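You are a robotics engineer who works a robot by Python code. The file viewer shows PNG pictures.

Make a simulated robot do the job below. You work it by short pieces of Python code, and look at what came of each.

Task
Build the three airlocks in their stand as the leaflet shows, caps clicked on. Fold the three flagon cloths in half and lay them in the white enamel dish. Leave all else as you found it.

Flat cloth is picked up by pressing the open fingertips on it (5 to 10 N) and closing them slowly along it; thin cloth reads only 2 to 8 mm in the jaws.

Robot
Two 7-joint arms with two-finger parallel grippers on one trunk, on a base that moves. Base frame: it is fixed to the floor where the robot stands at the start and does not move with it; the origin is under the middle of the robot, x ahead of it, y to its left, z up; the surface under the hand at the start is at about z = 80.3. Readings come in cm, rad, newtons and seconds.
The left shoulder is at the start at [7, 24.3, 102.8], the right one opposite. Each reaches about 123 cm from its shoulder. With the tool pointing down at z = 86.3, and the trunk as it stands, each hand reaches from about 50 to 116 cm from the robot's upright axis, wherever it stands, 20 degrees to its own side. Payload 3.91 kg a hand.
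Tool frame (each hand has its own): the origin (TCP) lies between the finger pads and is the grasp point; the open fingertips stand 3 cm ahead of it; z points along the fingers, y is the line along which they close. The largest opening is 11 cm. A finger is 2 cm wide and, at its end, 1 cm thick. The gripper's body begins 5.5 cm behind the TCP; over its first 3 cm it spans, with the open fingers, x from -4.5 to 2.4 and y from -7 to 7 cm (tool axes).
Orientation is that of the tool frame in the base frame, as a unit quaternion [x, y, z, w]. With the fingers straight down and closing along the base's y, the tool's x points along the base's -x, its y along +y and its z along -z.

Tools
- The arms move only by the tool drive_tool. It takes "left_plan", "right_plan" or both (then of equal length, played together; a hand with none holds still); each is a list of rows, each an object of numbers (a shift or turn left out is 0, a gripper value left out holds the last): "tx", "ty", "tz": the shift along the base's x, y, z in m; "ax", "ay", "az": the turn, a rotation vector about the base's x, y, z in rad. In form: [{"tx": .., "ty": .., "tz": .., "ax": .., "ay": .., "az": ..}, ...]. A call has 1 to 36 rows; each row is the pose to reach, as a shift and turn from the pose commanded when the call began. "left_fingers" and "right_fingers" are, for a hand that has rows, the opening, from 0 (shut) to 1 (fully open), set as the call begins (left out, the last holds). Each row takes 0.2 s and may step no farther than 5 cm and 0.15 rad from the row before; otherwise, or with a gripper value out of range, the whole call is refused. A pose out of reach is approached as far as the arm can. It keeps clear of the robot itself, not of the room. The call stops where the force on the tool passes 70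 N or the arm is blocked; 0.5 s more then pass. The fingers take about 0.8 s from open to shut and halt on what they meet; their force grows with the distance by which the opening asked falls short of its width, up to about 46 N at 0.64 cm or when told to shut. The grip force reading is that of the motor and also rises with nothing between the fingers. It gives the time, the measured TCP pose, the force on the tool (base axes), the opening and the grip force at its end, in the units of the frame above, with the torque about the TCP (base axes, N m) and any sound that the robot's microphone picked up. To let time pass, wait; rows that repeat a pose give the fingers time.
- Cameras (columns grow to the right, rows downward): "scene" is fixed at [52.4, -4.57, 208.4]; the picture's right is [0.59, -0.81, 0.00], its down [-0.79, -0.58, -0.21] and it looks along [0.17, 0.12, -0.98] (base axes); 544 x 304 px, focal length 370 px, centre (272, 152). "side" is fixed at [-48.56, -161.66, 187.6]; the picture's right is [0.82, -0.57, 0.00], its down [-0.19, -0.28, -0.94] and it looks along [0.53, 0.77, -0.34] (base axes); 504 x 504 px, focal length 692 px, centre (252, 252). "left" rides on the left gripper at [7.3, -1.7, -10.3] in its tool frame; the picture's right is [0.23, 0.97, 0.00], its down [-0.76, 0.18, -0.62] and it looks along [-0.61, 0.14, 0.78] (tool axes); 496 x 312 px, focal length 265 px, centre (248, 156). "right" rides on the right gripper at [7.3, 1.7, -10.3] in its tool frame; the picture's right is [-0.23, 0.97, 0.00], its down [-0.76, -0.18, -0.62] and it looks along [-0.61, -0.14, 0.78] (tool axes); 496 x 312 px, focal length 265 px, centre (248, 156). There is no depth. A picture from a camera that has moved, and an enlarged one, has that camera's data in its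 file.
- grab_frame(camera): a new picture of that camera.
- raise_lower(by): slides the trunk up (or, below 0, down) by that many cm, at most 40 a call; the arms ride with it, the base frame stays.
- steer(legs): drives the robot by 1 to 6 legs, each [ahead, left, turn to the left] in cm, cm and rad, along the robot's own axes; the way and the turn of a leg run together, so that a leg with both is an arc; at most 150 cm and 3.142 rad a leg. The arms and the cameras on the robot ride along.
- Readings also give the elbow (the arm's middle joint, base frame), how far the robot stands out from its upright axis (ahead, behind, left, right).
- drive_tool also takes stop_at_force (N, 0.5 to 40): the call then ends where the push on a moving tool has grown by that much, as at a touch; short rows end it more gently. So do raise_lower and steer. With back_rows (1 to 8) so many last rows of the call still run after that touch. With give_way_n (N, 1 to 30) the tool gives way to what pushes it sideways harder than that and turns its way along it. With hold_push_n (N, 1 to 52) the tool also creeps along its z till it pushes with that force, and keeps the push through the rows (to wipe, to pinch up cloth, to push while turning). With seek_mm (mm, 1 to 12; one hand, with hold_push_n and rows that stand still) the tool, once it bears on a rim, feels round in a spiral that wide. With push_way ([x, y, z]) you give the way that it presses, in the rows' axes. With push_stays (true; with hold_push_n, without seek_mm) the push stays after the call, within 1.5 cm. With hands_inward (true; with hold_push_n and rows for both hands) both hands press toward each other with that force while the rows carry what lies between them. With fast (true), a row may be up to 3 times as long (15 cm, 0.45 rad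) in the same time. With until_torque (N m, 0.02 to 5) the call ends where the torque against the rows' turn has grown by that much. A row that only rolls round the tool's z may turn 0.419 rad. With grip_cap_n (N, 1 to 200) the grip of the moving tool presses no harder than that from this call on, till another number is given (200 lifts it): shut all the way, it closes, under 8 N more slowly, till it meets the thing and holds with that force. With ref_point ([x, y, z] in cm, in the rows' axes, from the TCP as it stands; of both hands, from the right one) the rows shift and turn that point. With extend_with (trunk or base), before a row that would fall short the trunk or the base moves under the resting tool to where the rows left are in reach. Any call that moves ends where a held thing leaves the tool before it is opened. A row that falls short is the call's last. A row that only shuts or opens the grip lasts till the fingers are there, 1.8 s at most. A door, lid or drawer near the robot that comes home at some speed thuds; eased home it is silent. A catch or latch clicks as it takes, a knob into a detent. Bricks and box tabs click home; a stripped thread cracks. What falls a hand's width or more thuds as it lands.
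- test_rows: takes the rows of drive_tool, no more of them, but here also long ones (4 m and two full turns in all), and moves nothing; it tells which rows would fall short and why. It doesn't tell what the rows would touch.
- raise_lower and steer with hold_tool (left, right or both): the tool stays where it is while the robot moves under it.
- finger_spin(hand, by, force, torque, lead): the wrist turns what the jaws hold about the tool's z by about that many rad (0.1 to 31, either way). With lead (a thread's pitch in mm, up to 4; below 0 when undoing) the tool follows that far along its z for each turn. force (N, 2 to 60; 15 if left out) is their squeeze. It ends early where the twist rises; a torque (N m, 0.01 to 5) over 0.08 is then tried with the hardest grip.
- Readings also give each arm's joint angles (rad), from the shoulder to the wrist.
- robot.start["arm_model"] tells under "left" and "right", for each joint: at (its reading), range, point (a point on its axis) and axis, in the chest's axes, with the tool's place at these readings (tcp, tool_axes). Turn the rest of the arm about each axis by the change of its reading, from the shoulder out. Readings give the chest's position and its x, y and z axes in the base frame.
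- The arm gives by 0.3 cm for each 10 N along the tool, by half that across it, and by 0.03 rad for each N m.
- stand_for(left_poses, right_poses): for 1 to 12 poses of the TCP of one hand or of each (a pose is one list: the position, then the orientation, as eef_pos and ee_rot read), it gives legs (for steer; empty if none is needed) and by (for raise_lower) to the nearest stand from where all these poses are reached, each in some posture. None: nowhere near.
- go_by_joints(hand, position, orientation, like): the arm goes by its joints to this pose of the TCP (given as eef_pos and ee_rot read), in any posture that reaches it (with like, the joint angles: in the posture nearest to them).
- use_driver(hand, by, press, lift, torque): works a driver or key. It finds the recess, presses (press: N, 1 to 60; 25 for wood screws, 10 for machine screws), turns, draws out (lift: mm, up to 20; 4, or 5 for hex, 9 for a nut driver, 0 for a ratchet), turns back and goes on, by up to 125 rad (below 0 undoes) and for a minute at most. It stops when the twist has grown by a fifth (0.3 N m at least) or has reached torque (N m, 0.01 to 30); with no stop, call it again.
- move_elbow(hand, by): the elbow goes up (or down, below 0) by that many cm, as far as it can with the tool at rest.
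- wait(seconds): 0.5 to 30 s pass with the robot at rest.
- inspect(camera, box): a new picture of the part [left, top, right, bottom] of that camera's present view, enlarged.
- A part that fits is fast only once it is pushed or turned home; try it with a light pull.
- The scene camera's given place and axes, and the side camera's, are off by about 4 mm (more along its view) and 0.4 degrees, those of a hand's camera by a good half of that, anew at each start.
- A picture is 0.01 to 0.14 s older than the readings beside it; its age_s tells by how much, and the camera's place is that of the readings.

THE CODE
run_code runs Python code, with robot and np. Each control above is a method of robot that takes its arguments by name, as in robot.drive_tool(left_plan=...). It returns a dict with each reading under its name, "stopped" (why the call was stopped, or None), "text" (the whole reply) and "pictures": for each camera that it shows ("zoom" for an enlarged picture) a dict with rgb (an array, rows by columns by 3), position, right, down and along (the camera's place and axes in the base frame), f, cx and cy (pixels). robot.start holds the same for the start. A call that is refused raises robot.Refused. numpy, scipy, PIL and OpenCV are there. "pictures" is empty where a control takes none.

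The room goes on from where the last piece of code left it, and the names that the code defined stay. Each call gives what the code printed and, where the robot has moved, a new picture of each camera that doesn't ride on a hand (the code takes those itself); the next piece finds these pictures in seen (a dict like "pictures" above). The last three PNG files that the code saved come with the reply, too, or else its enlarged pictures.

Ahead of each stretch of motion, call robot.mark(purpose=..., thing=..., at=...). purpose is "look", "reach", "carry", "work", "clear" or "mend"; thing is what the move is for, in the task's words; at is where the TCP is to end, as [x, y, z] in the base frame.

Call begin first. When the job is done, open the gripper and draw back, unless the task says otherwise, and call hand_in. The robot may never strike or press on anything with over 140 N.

Request:
begin()

```text
The code runs in /workdir/runs/start0.
time_s: 0.0
left_eef_pos: [85.77, 52.71, 99.68]
left_ee_rot: [0.0, 1.0, -0.001, -0.001]
left_wrist_force: [0.0, 0.0, 0.0]
left_moment: [0.0, 0.0, 0.0]
left_finger_gap: 11.0
left_grip_force: 0.0
left_joint angles: [1.597, -0.295, 1.286, 1.398, -1.536, -1.862, -1.101]
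left_elbow: [59.7, 11.9, 105.2]
right_eef_pos: [59.46, -24.16, 99.45]
right_ee_rot: [0.0, 1.0, 0.0, 0.0]
right_wrist_force: [0.0, 0.0, 0.0]
right_moment: [0.0, 0.0, 0.0]
right_finger_gap: 11.0
right_grip_force: 0.0
right_joint angles: [1.822, 1.025, -1.503, 2.203, -1.307, 1.717, -1.941]
right_elbow: [37.2, -68.5, 110.8]
trunk travel left (down, up): [-47.3, 46.7]
robot x, y, heading: [-0.39, -0.05, -0.003]
stands out: [92.0, 27.0, 60.0, 77.0]
chest position: [1.04, -0.22, 102.76]
chest axes: [[0.9999, -0.0001, -0.0101], [0.0001, 1.0, 0.0021], [0.0101, -0.0021, 0.9999]]
at 0 s; pictures: scene, side
```

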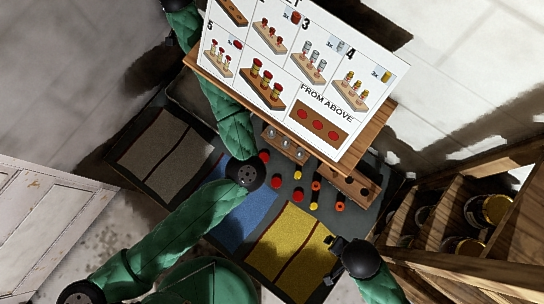

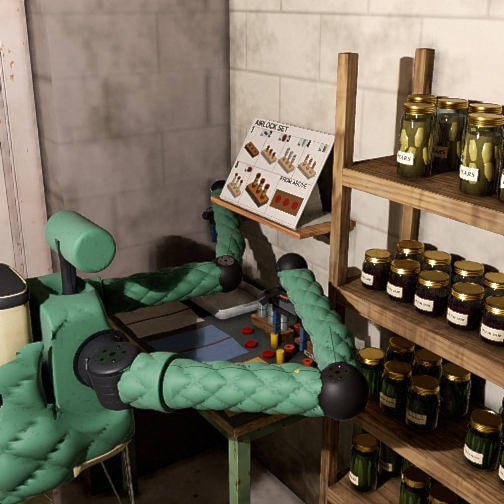

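```python
from PIL import Image
import os
print(robot.start.keys())
r=robot.inspect(camera="scene", box=[190,0,430,170])
print(r['text'])
z=r['pictures']['zoom']; print(z['rgb'].shape, {k:v for k,v in z.items() if k!='rgb'})
Image.fromarray(z['rgb']).save('a.png')
r=robot.inspect(camera="scene", box=[230,110,400,240])
z=r['pictures']['zoom']; Image.fromarray(z['rgb']).save('b.png')
r=robot.inspect(camera="side", box=[205,110,345,240])
z=r['pictures']['zoom']; Image.fromarray(z['rgb']).save('c.png')
```

```text
dict_keys(['stopped', 'text', 'time_s', 'left_eef_pos', 'left_ee_rot', 'left_wrist_force', 'left_moment', 'left_finger_gap', 'left_grip_force', 'left_joint angles', 'left_elbow', 'right_eef_pos', 'right_ee_rot', 'right_wrist_force', 'right_moment', 'right_finger_gap', 'right_grip_force', 'right_joint angles', 'right_elbow', 'trunk travel left (down, up)', 'robot x, y, heading', 'stands out', 'chest position', 'chest axes', 'pictures', 'arm_model'])
1.79 times; it has an f, cx and cy of its own
(304, 544, 3) {'position': array([ 52.4 ,  -4.57, 208.4 ]), 'right': array([ 0.5906, -0.807 ,  0.    ]), 'down': array([-0.7898, -0.5781, -0.2051]), 'along': array([ 0.1655,  0.1211, -0.9787]), 'f': 662.1, 'cx': 204.0, 'cy': 271.8, 'age_s': 0.023}
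at 0 s; pictures: a.png, b.png, c.png
```

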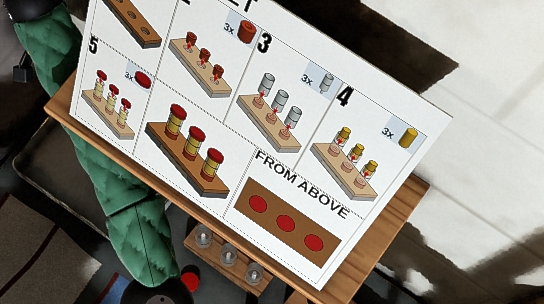

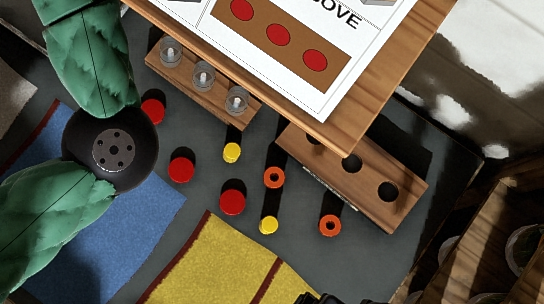

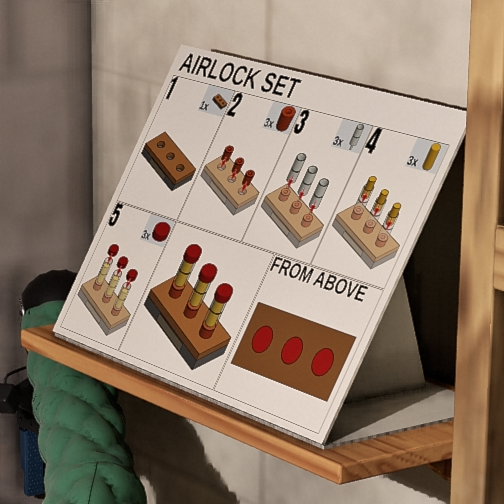

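```python
def zoom(cam, box, name=None, up=1):
    r=robot.inspect(camera=cam, box=list(box))
    z=r['pictures']['zoom']
    if name:
        im=Image.fromarray(z['rgb'])
        if up!=1: im=im.resize((int(im.width*up),int(im.height*up)),Image.LANCZOS)
        im.save(name)
    return z
def grab(cam,name=None,up=2):
    r=robot.grab_frame(camera=cam)
    z=r['pictures'][cam]
    if name:
        im=Image.fromarray(z['rgb'])
        if up!=1: im=im.resize((int(im.width*up),int(im.height*up)),Image.LANCZOS)
        im.save(name)
    return z
zoom('scene',[245,0,350,90],'a.png',2)
zoom('scene',[295,30,400,120],'b.png',2)
zoom('scene',[190,25,295,120],'c.png',2)
```

```text
at 0 s; pictures: a.png, b.png, c.png
```

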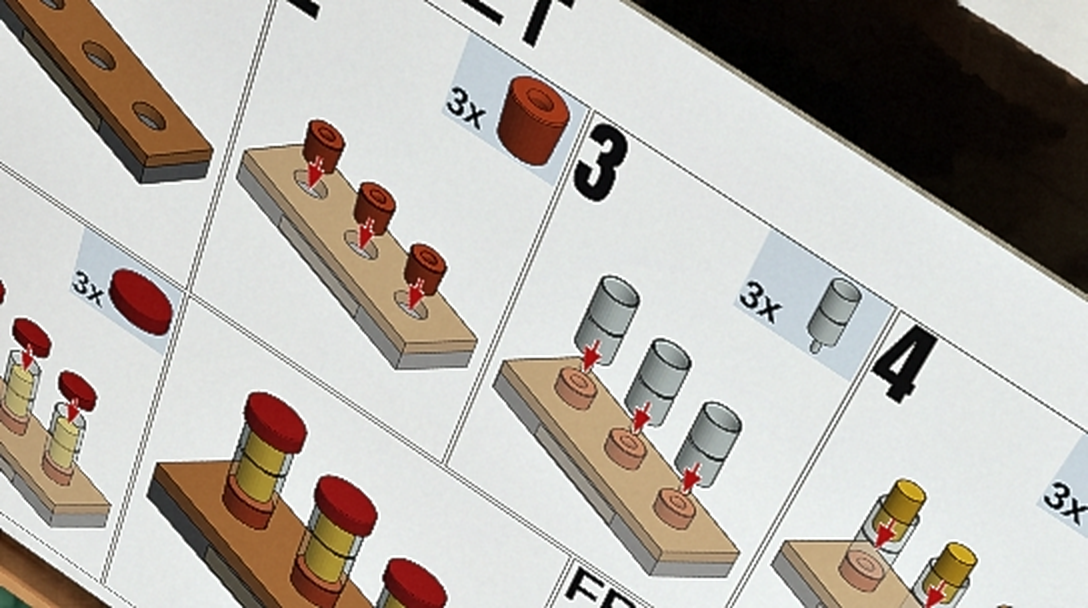

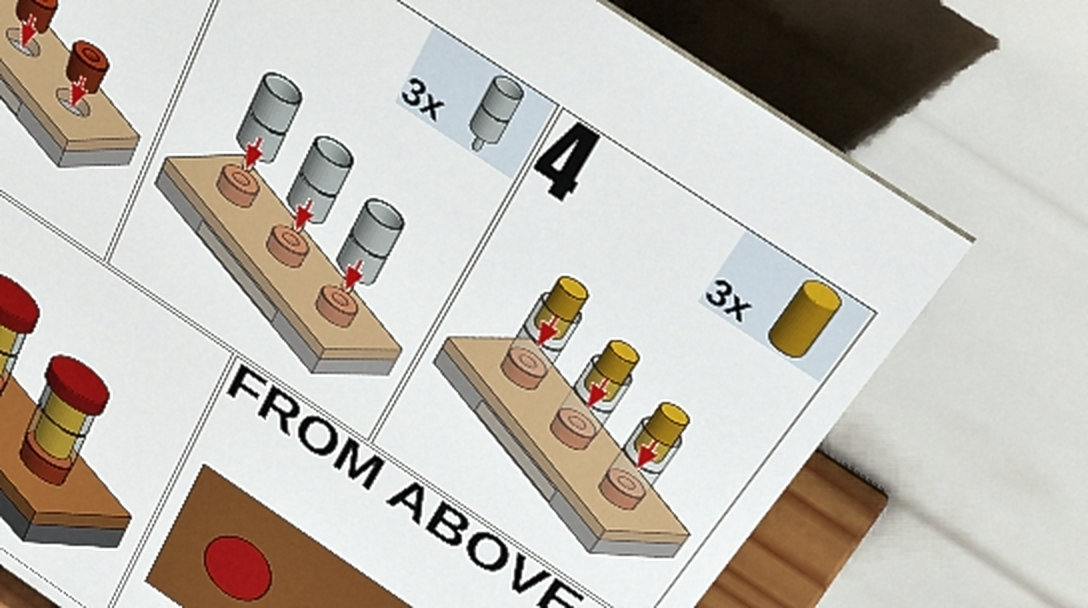

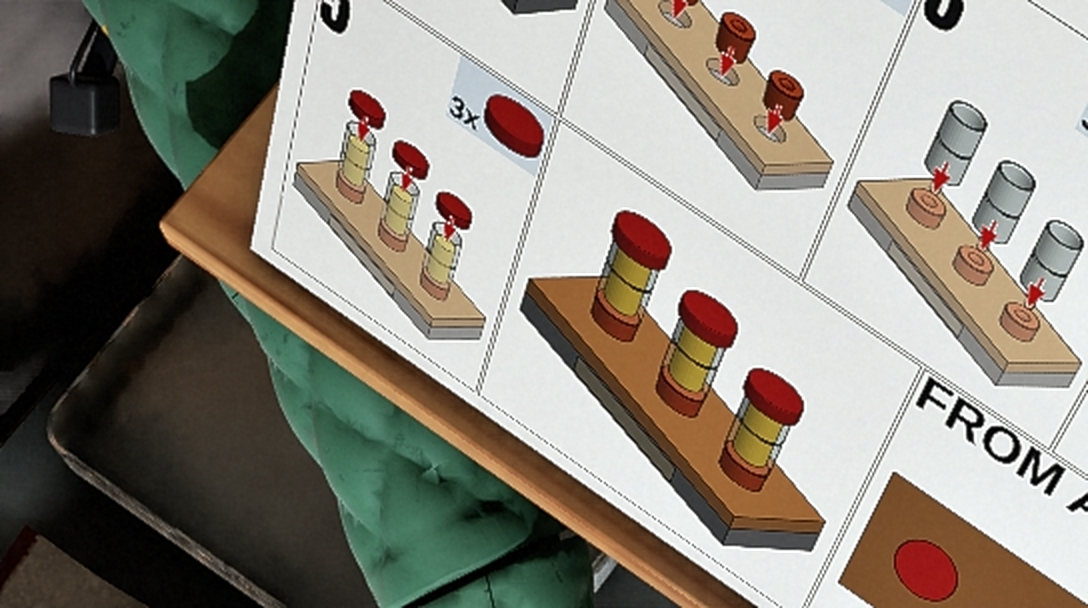

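```python
L0=grab('left','a.png'); R0=grab('right','b.png')
zoom('side',[160,270,340,420],'c.png',2)
for z in (L0,R0): print({k:v for k,v in z.items() if k!='rgb'})
print(robot.start['arm_model'])
```

```text
{'position': array([ 78.46,  51.08, 110.02]), 'right': array([-2.271e-01,  9.739e-01, -1.000e-04]), 'down': array([0.7632, 0.178 , 0.6211]), 'along': array([ 0.6049,  0.1409, -0.7837]), 'f': 265.4, 'cx': 248.0, 'cy': 156.0, 'age_s': 0.051}
{'position': array([ 52.13, -22.46, 109.75]), 'right': array([2.270e-01, 9.739e-01, 5.000e-04]), 'down': array([ 0.7628, -0.1781,  0.6215]), 'along': array([ 0.6054, -0.1407, -0.7834]), 'f': 265.4, 'cx': 248.0, 'cy': 156.0, 'age_s': 0.051}
{'left': {'at': [1.5968, -0.29479, 1.28666, 1.39871, -1.53537, -1.86157, -1.10165], 'range': [[-1.15192, 2.96706], [-0.40143, 2.56563], [-2.56563, 2.56563], [0.03491, 2.51327], [-2.86234, 2.86234], [-2.00713, 2.00713], [-3.00197, 3.00197]], 'point': [[5.96, 15.81, 0.1], [5.96, 24.47, 0.08], [21.47, 19.76, 0.65], [58.67, 12.17, 3.05], [68.84, 24.2, 7.63], [83.38, 53.25, 17.48], [83.48, 53.22, 11.98]], 'axis': [[0.0, -1.0, 0.0021], [-0.0361, 0.0021, 0.9993], [-0.9562, 0.2905, -0.0351], [-0.116, -0.2662, 0.9569], [-0.4283, -0.8558, -0.29], [0.8915, -0.4527, 0.0191], [-0.0187, 0.0054, 0.9998]], 'slides': [False, False, False, False, False, False, False], 'tcp': [83.73, 53.14, -1.52], 'tool_axes': [[-0.9998, 0.0007, -0.0187], [0.0008, 1.0, -0.0054], [0.0187, -0.0054, -0.9998]]}, 'right': {'at': [1.82125, 1.02468, -1.50343, 2.20226, -1.30673, 1.71705, -1.94028], 'range': [[-1.15192, 2.96706], [-0.40143, 2.56563], [-2.56563, 2.56563], [0.03491, 2.51327], [-2.86234, 2.86234], [-2.00713, 2.00713], [-3.00197, 3.00197]], 'point': [[5.96, -15.37, 0.17], [5.96, -24.03, 0.19], [14.1, -37.89, 2.39], [36.09, -68.31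, 8.58], [45.03, -54.98, 11.98], [57.07, -23.65, 17.04], [57.17, -23.67, 11.54]], 'axis': [[0.0, -1.0, 0.0021], [0.2577, -0.0021, -0.9662], [0.5018, -0.8543, 0.1356], [-0.3127, -0.0329, 0.9493], [0.3548, 0.923, 0.1489], [-0.9322, 0.3614, -0.0195], [0.0194, -0.004, -0.9998]], 'slides': [False, False, False, False, False, False, False], 'tcp': [57.44, -23.73, -1.96], 'tool_axes': [[-0.9998, 0.0004, -0.0194], [0.0005, 1.0, -0.004], [0.0194, -0.004, -0.9998]]}}
at 0 s; pictures: a.png, b.png, c.png
```

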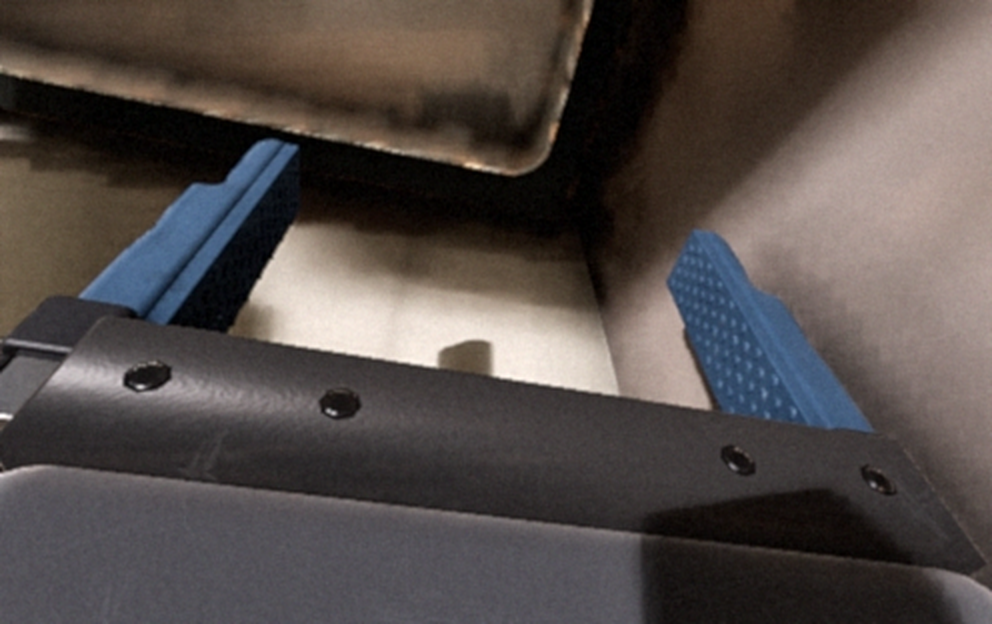

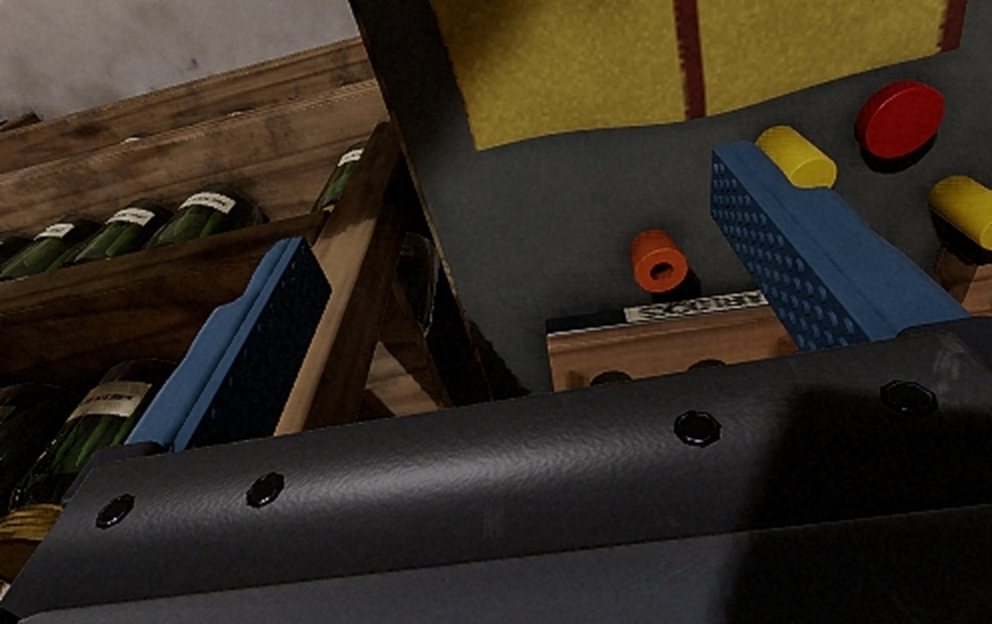

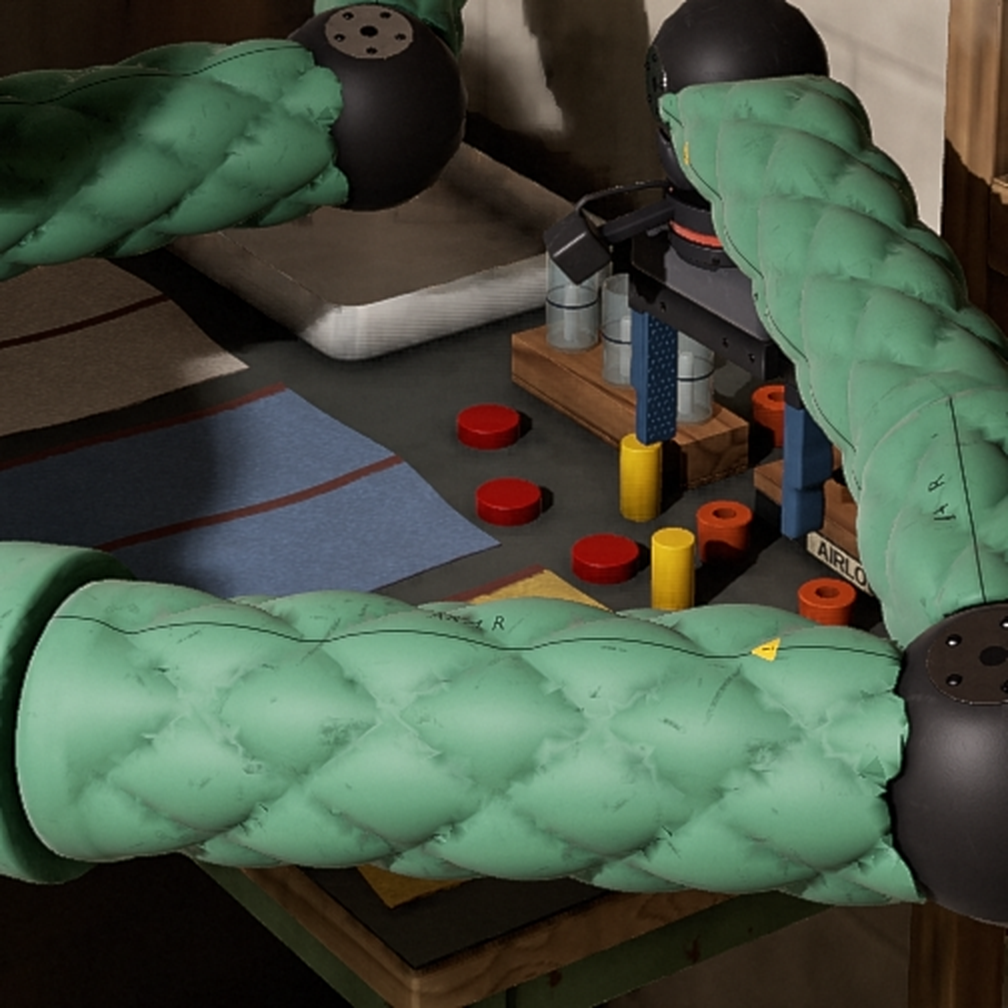

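```python
import cv2
from scipy.spatial.transform import Rotation as Rot
np.set_printoptions(precision=2,suppress=True)
def ray(c,u,v):
    d=np.array(c['along'])+np.array(c['right'])*(u-c['cx'])/c['f']+np.array(c['down'])*(v-c['cy'])/c['f']
    return np.array(c['position'],float), d/np.linalg.norm(d)
def onz(c,u,v,z):
    o,d=ray(c,u,v); return o+d*(z-o[2])/d[2]
def proj(c,P):
    P=np.asarray(P,float)-np.array(c['position'])
    w=P@np.array(c['along'])
    return np.stack([c['cx']+c['f']*(P@np.array(c['right']))/w, c['cy']+c['f']*(P@np.array(c['down']))/w],-1)
def tri(*obs):
    A=np.zeros((3,3));b=np.zeros(3);R=[]
    for c,u,v in obs:
        o,d=ray(c,u,v);M=np.eye(3)-np.outer(d,d);A+=M;b+=M@o;R.append((o,M))
    p=np.linalg.solve(A,b)
    return p,[round(float(np.linalg.norm(M@(p-o))),2) for o,M in R]
def topview(cs,z,xr,yr,s=10,name=None,grid=5):
    # image: up=+x, left=+y
    if isinstance(cs,dict): cs=[cs]
    H=int((xr[1]-xr[0])*s);W=int((yr[1]-yr[0])*s)
    X=xr[1]-(np.arange(H)+.5)/s;Y=yr[1]-(np.arange(W)+.5)/s
    P=np.stack(np.broadcast_arrays(X[:,None],Y[None,:],z),-1)
    out=np.zeros((H,W,3),np.uint8)
    for c in cs:
        uv=(proj(c,P)-0.5).astype(np.float32)
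        im=cv2.remap(c['rgb'],uv[...,0],uv[...,1],cv2.INTER_CUBIC,borderMode=cv2.BORDER_REPLICATE)
        h,w=c['rgb'].shape[:2]
        m=(uv[...,0]>=0)&(uv[...,0]<=w-1)&(uv[...,1]>=0)&(uv[...,1]<=h-1)&(((P-c['position'])@c['along'])>0)
        out[m]=im[m]
    raw=out.copy()
    if grid:
        ov=out.copy()
        for x in np.arange(np.ceil(xr[0]/grid)*grid,xr[1],grid):
            r=int((xr[1]-x)*s);cv2.line(ov,(0,r),(W,r),(0,255,255),1)
        for y in np.arange(np.ceil(yr[0]/grid)*grid,yr[1],grid):
            q=int((yr[1]-y)*s);cv2.line(ov,(q,0),(q,H),(0,255,255),1)
        out=cv2.addWeighted(out,.75,ov,.25,0)
        for x in np.arange(np.ceil(xr[0]/grid)*grid,xr[1],grid):
            r=int((xr[1]-x)*s);cv2.putText(out,'%g'%x,(2,r-2),0,.45,(0,255,255),1)
        for y in np.arange(np.ceil(yr[0]/grid)*grid,yr[1],grid):
            q=int((yr[1]-y)*s);cv2.putText(out,'%g'%y,(q+2,12),0,.45,(0,255,255),1)
    if name: Image.fromarray(out).save(name)
    return raw
def gam(im,g=0.6): return (255*(im/255.)**g).astype(np.uint8)
def tiles(cam,box,n=(3,3)):
    l,t,r,b=box;out=[]
    for i in range(n[0]):
        for j in range(n[1]):
            out.append(zoom(cam,[l+(r-l)*i/n[0]-3,max(0,t+(b-t)*j/n[1]-3),l+(r-l)*(i+1)/n[0]+3,min(304 if cam=='scene' else 504,t+(b-t)*(j+1)/n[1]+3)]))
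    return out
S0=robot.start['pictures']['scene'];D0=robot.start['pictures']['side']
T0=tiles('scene',[90,50,430,304],(3,4))
T0g=[dict(c,rgb=gam(c['rgb'])) for c in T0]
topview(T0g,80.3,(25,105),(-45,70),10,'a.png')
# shelf corners
A=dict(position=S0['position'],right=S0['right'],down=S0['down'],along=S0['along'],f=662.1,cx=204.0,cy=271.8)
zs=zoom('side',[205,110,345,240])
print(tri((A,44,112),(zs,21,332)))
print(tri((A,430,186),(zs,470,410)))
print(tri((S0,354,192),(zs,340,462)))
zoom('side',[270,260,380,380],'b.png',2)
zoom('scene',[310,140,420,240],'c.png',2)
```

```text
(array([ 71.61,  37.37, 123.33]), [0.39, 0.39])
(array([ 90.42,  -9.89, 125.51]), [2.96, 2.96])
(array([ 69.73, -14.4 , 124.82]), [0.33, 0.33])
at 0 s; pictures: a.png, b.png, c.png
```

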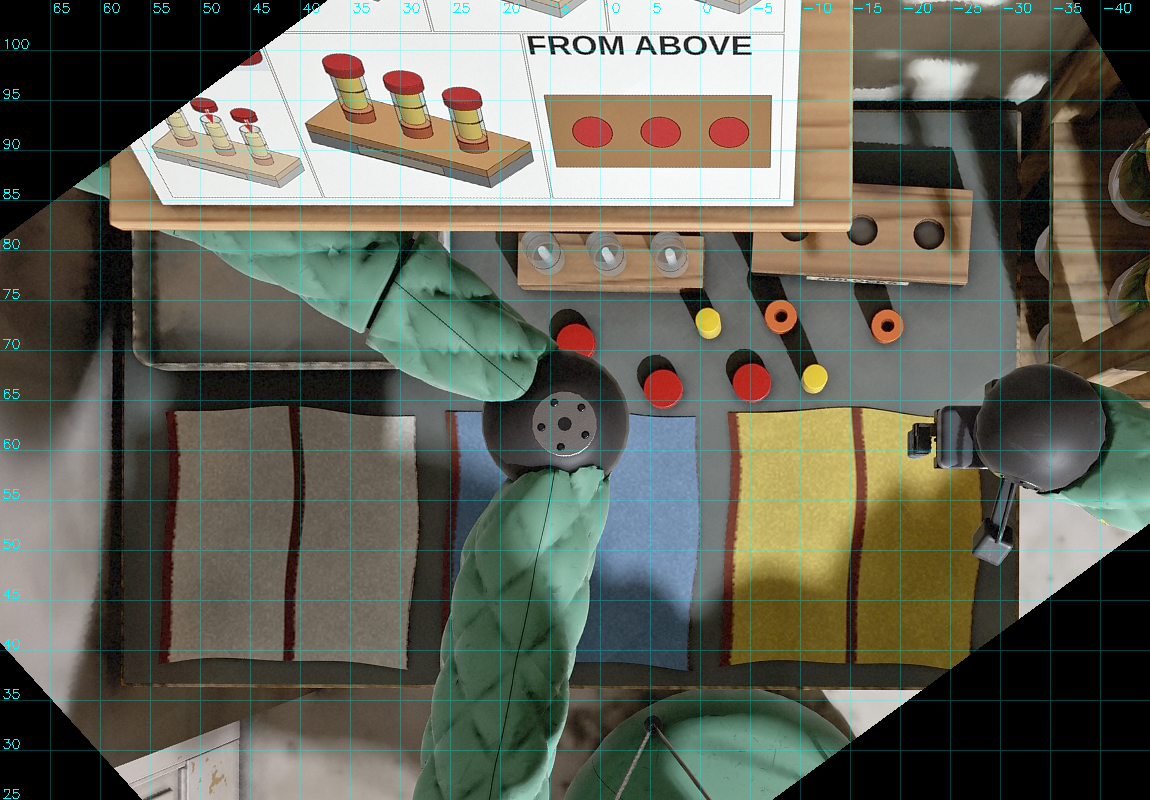

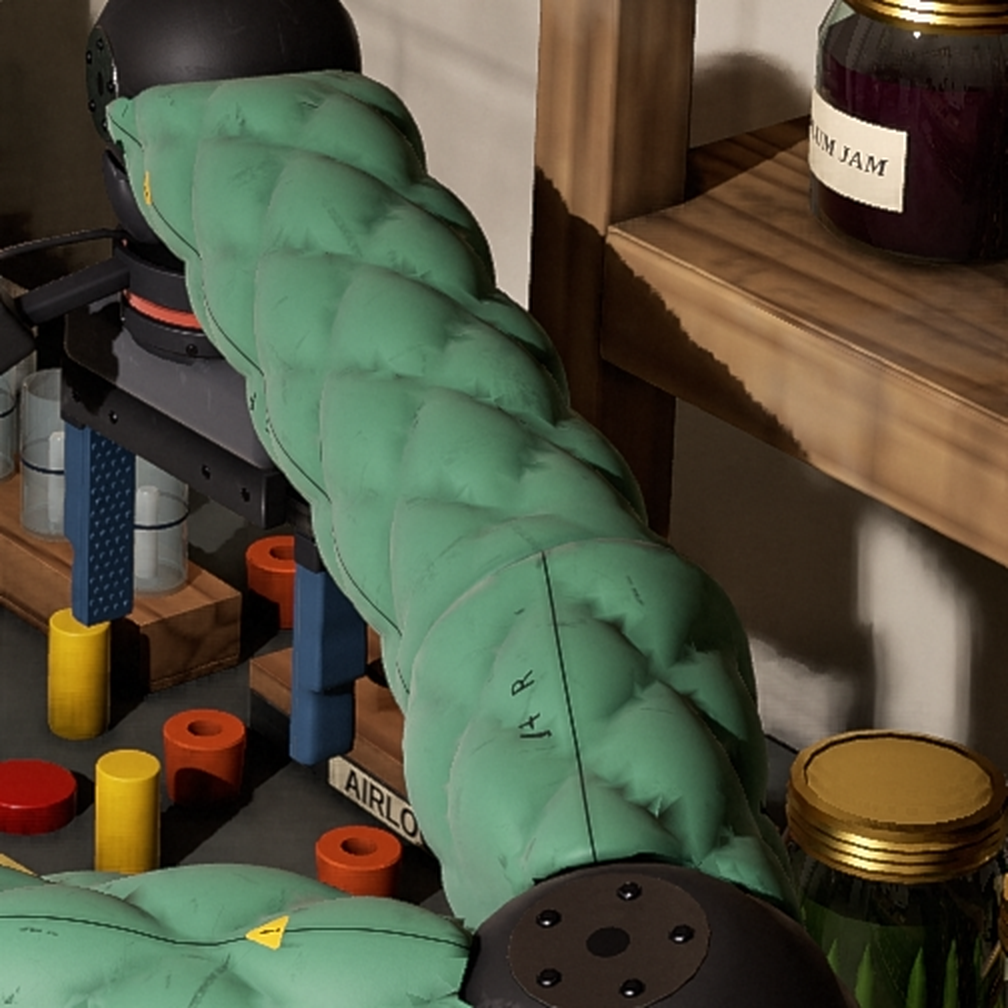

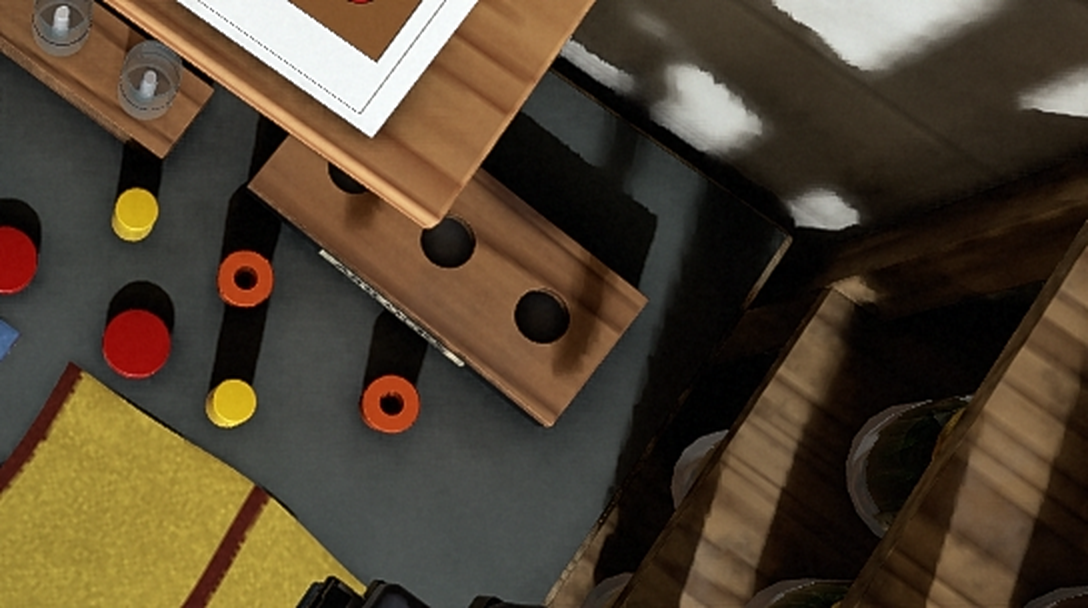

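```python
def gz(cam,box,name,up=2,g=0.6):
    z=zoom(cam,box); im=Image.fromarray(gam(z['rgb'],g)); im=im.resize((int(im.width*up),int(im.height*up)),Image.LANCZOS); im.save(name); return z
Z1=gz('side',[0,0,504,504],'a.png')
Z2=gz('scene',[0,0,544,304],'b.png',2.5)
Z3=gz('side',[195,170,355,330],'c.png')
```

```text
at 0 s; pictures: a.png, b.png, c.png
```

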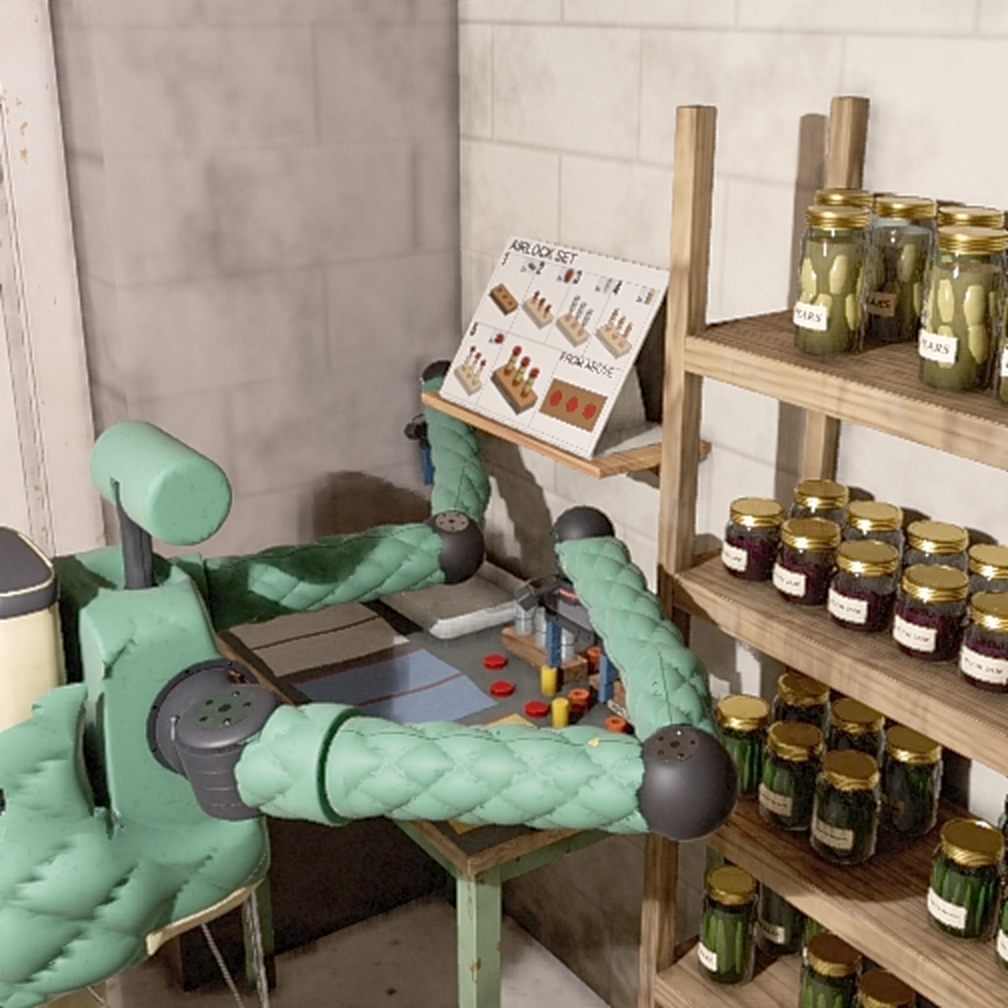

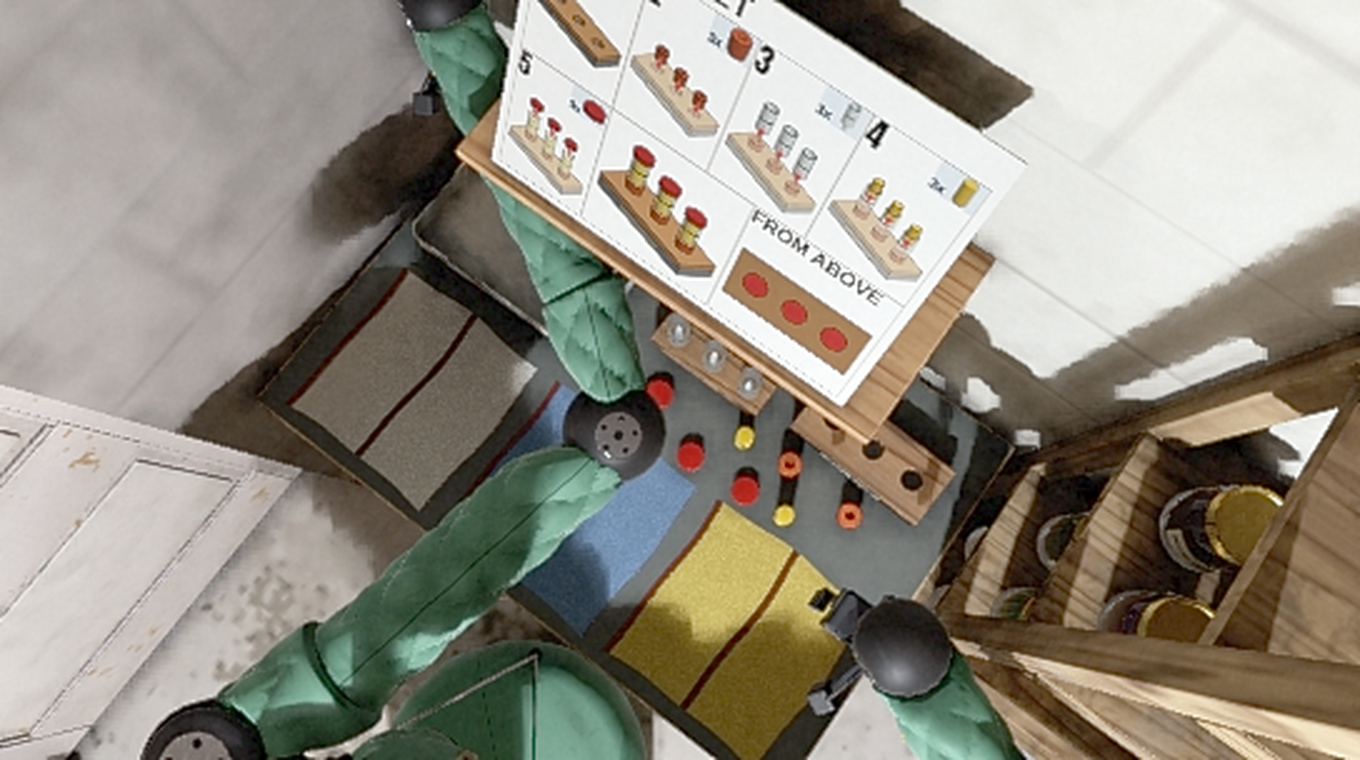

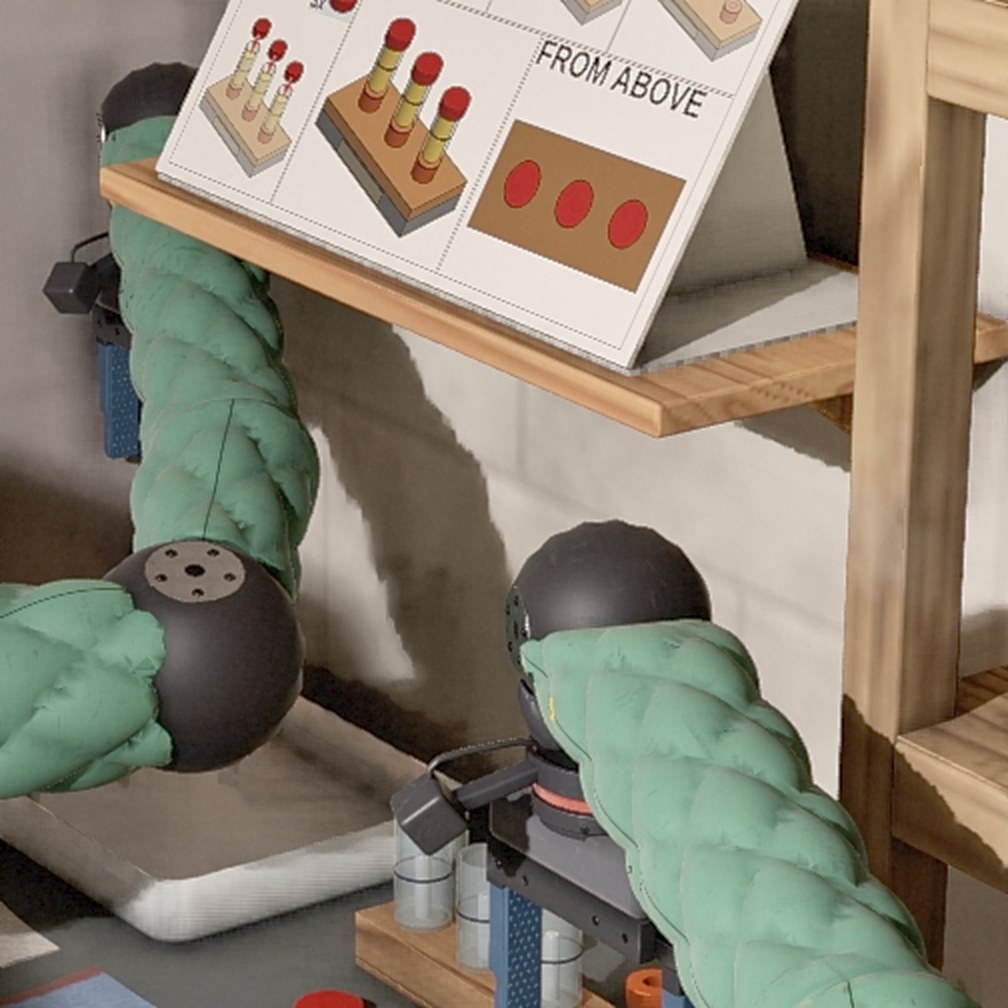

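```python
def vline(c,p1,p2):
    o,d1=ray(c,*p1);o,d2=ray(c,*p2);n=np.cross(d1,d2);return n/np.linalg.norm(n),o
def vint(a,b):
    (n1,o1),(n2,o2)=a,b
    z=110
    return np.linalg.solve([n1[:2],n2[:2]],[n1@o1-n1[2]*z,n2@o2-n2[2]*z])
h=lambda p,s:(p[0]/s,p[1]/s)
# front-left corner of post
print('post',vint(vline(D0,h((677,110),2),h((644,900),2)),vline(S0,h((950,622),2.5),h((1360,690),2.5))))
print('post2',vint(vline(D0,h((700,110),2),h((660,900),2)),vline(S0,h((950,635),2.5),h((1360,735),2.5))))
# shelf
print(tri((Z3,660/2,405/2),(S0,869/2.5,438/2.5)))
print(tri((Z3,103/2,168/2),(S0,457/2.5,152/2.5)))
print(tri((D0,710/2,443/2),(S0,994/2.5,258/2.5)))
for zz in (121,122,123,124,125): print(zz,onz(Z3,660/2,436/2,zz),onz(S0,869/2.5,441/2.5,zz))
print('bracket',[onz(Z3,812/2,402/2,zz) for zz in (122,123)])
# table corners
print(onz(D0,470/2,860/2,80.3), onz(S0,262/2.5,398/2.5,80.3))
# wrist ball check
print(tri((Z3,610/2,615/2),(S0,903/2.5,647/2.5)))
print(tri((Z3,195/2,660/2),(S0,614/2.5,430/2.5)))
print('door', onz(S0,300/2.5,470/2.5,0))
```

```text
post [ 65.92 -31.83]
post2 [ 65.91 -35.55]
(array([ 72.43, -11.23, 123.15]), [0.36, 0.36])
(array([ 71.99,  37.59, 123.42]), [0.42, 0.42])
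(array([ 94.13, -11.22, 123.25]), [0.33, 0.33])
121 [ 73.15  -9.83 121.  ] [ 73.02 -11.77 121.  ]
122 [ 71.33 -12.11 122.  ] [ 72.78 -11.69 122.  ]
123 [ 69.5  -14.39 123.  ] [ 72.54 -11.61 123.  ]
124 [ 67.67 -16.67 124.  ] [ 72.31 -11.52 124.  ]
125 [ 65.84 -18.95 125.  ] [ 72.07 -11.44 125.  ]
bracket [array([ 80.34, -12.29, 122.  ]), array([ 78.38, -14.56, 123.  ])]
[ 36.54 -30.1   80.3 ] [37.21 57.25 80.3 ]
(array([ 58.98, -24.85, 119.98]), [0.28, 0.28])
(array([ 60.54,  10.88, 105.68]), [0.28, 0.28])
door [20.32 78.1   0.  ]
at 0 s; pictures: none, as the robot has not moved
```

```python
Z4=gz('side',[285,195,369,279],'a.png')
Z5=gz('side',[235,300,319,384],'b.png',2,0.7)
Z6=gz('scene',[250,115,340,166],'c.png',2.5,0.7)
for yy in (-11,-9,-7,-5,-3):
    for p in ((812,402),(850,430),(1003,362),(975,390)):
        o,d=ray(Z3,p[0]/2,p[1]/2); print(yy,p,o+d*(yy-o[1])/d[1],end='; ')
    print()
print(robot.test_rows(right_plan=[dict(tx=.13,ty=.06,tz=-.08)]))
```

```text
-11 (812, 402) [ 81.45 -11.   121.44]; -11 (850, 430) [ 83.93 -11.   119.54]; -11 (1003, 362) [ 93.72 -11.   121.19]; -11 (975, 390) [ 91.95 -11.   120.07]; 
-9 (812, 402) [ 83.18  -9.   120.56]; -9 (850, 430) [ 85.68  -9.   118.64]; -9 (1003, 362) [ 95.61  -9.   120.31]; -9 (975, 390) [ 93.82  -9.   119.17]; 
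-7 (812, 402) [ 84.9   -7.   119.68]; -7 (850, 430) [ 87.44  -7.   117.73]; -7 (1003, 362) [ 97.5   -7.   119.42]; -7 (975, 390) [ 95.68  -7.   118.27]; 
-5 (812, 402) [ 86.63  -5.   118.8 ]; -5 (850, 430) [ 89.2   -5.   116.83]; -5 (1003, 362) [ 99.39  -5.   118.54]; -5 (975, 390) [ 97.55  -5.   117.38]; 
-3 (812, 402) [ 88.35  -3.   117.92]; -3 (850, 430) [ 90.96  -3.   115.93]; -3 (1003, 362) [101.28  -3.   117.66]; -3 (975, 390) [ 99.41  -3.   116.48]; 
{'stopped': None, 'text': 'every row is in reach', 'every row is in reach': '', 'pictures': {}}
at 0 s; pictures: scene, side, a.png, b.png, c.png
```

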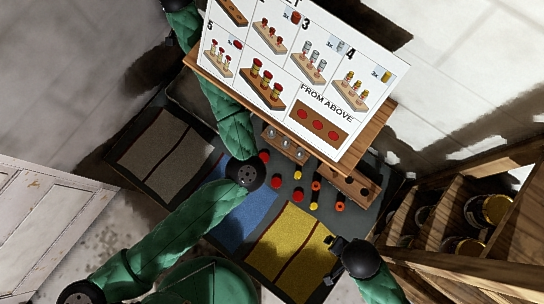

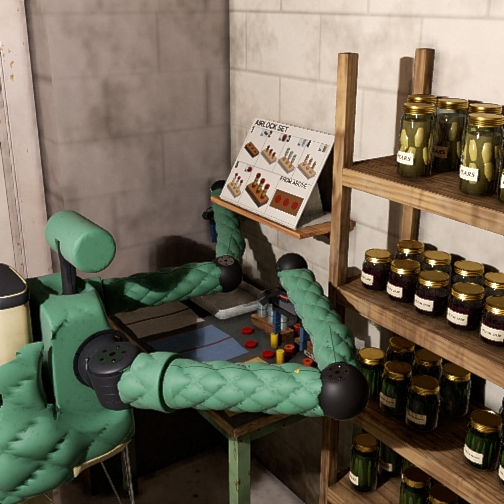

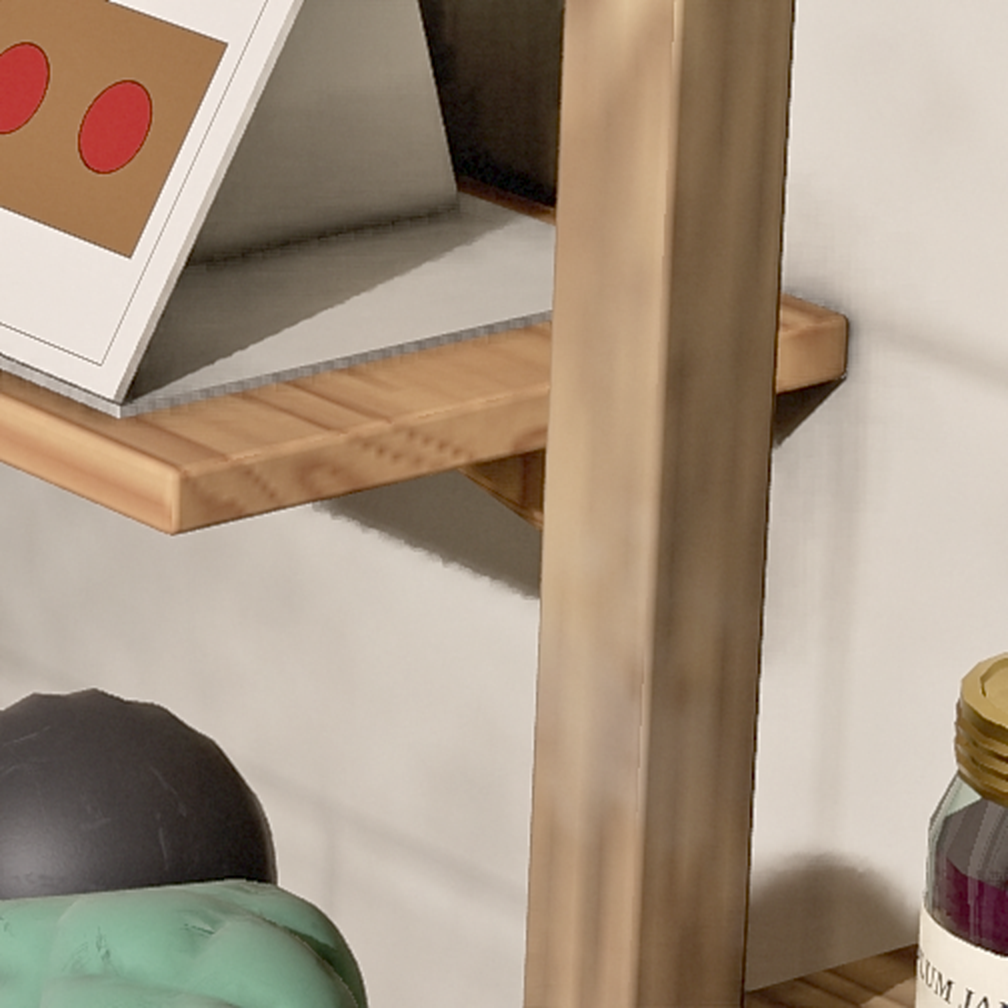

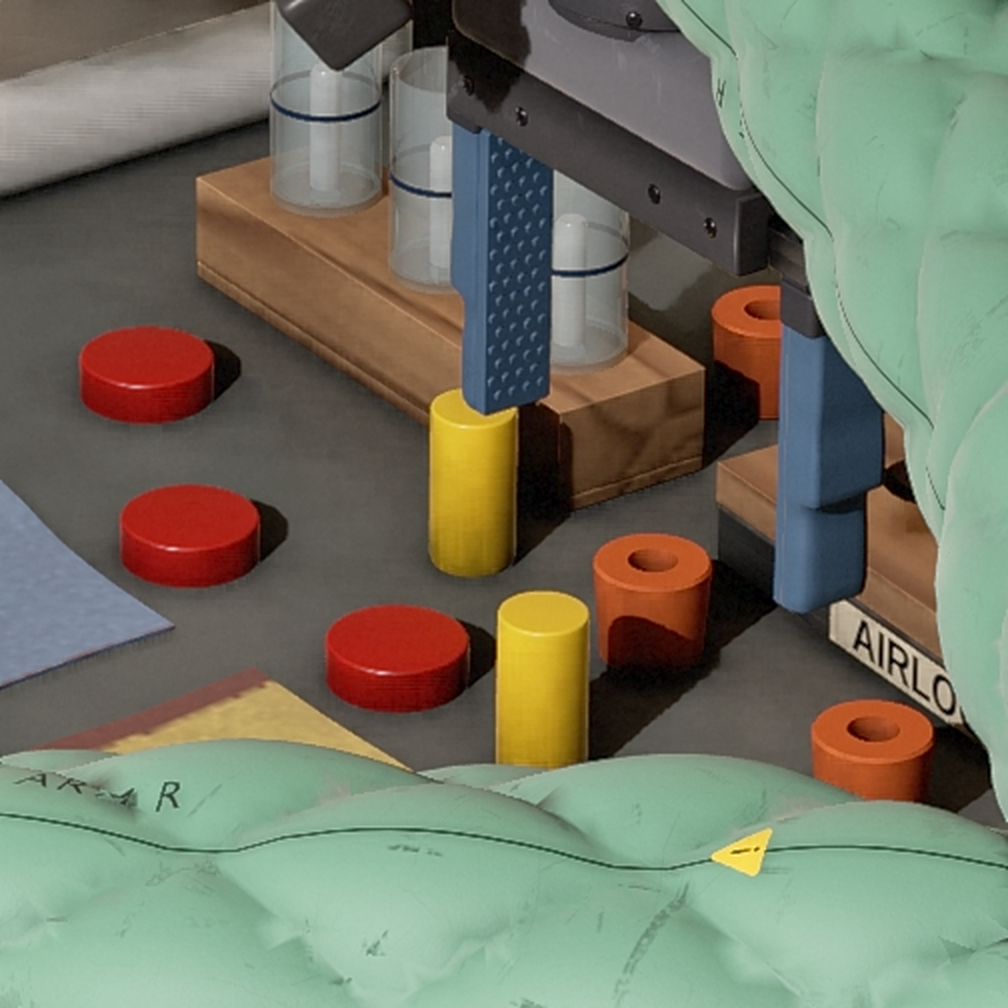

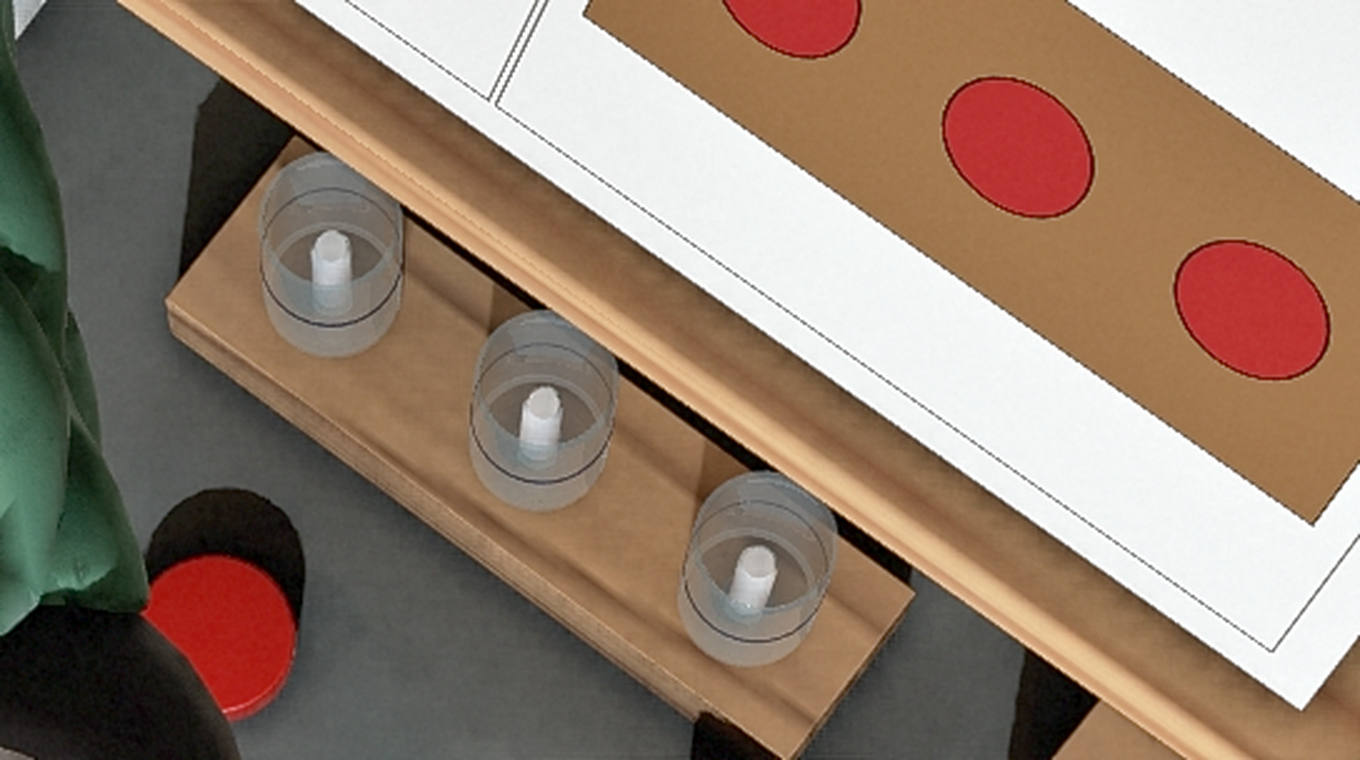

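```python
Z7=zoom('scene',[310,140,420,240])   # earlier c.png at 2x
pts={'cap1':((146,357),None),'cap2':((190,516),None),'cap3':((397,638),(137,340)),'flA':((473,410),(137,210)),'flB':((543,612),(235,401)),'bungA':((652,560),(246,278)),'bungB':((873,729),(391,402))}
for k,(a,b) in pts.items():
    if b: print(k,tri((Z5,a[0]/2,a[1]/2),(Z7,b[0]/2,b[1]/2)))
def rel(c,ptop,pbot_v):
    # height from side picture: top centre and bottom centre pixel
    pb=onz(c,ptop[0]/2,pbot_v/2,80.3); o,d=ray(c,ptop[0]/2,ptop[1]/2)
    t=np.linalg.norm(pb[:2]-o[:2])/np.linalg.norm(d[:2]); return pb,(o+d*t)[2]-80.3, t
def wid(c,p,w): return w/2/c['f']*((p-c['position'])@c['along'])
for k,top,bot,w in (('cap1',(146,357),392,135),('cap2',(190,516),553,140),('cap3',(397,638),677,144),('flA',(473,410),555,87),('bungA',(652,560),650,118)):
    pb,hh,t=rel(Z5,top,bot); print(k,pb,round(hh,2),round(wid(Z5,pb,w),2))
print('rack corner',rel(Z5,(703,370),470), rel(Z5,(197,178),276))
print('stand corner',rel(Z5,(718,463),560))
print('bungC',onz(Z5,770/2,311/2,83.3))
print('body w',wid(Z5,np.array([78,15,85]),110))
Z8=gz('right',[280,30,496,170],'a.png',2,0.7)
Z9=gz('left',[0,0,320,200],'b.png',2,0.6)
```

```text
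cap3 (array([66.16, -4.84, 83.02]), [0.49, 0.49])
flA (array([71.57, -0.73, 86.44]), [0.46, 0.46])
flB (array([ 66.25, -10.98,  86.48]), [0.45, 0.45])
bungA (array([72.31, -7.71, 84.75]), [0.46, 0.46])
bungB (array([ 71.45, -17.97,  84.68]), [0.43, 0.43])
cap1 [71.35 15.43 80.3 ] 1.11 3.86
cap2 [66.84  6.63 80.3 ] 1.14 3.85
cap3 [67.41 -2.31 80.3 ] 1.17 3.84
flA [73.18  2.12 80.3 ] 4.43 2.39
bungA [73.93 -4.98 80.3 ] 2.71 3.17
rack corner (array([81.5 ,  2.56, 80.3 ]), np.float64(3.112623690713903), np.float64(233.96374228784535)) (array([76.84, 20.84, 80.3 ]), np.float64(3.1773660919184294), np.float64(244.69206172510258))
stand corner (array([78.55, -1.92, 80.3 ]), np.float64(2.966336572025611), np.float64(229.25487183827377))
bungC [85.45  4.65 83.3 ]
body w 3.1678139040007705
at 0 s; pictures: a.png, b.png
```

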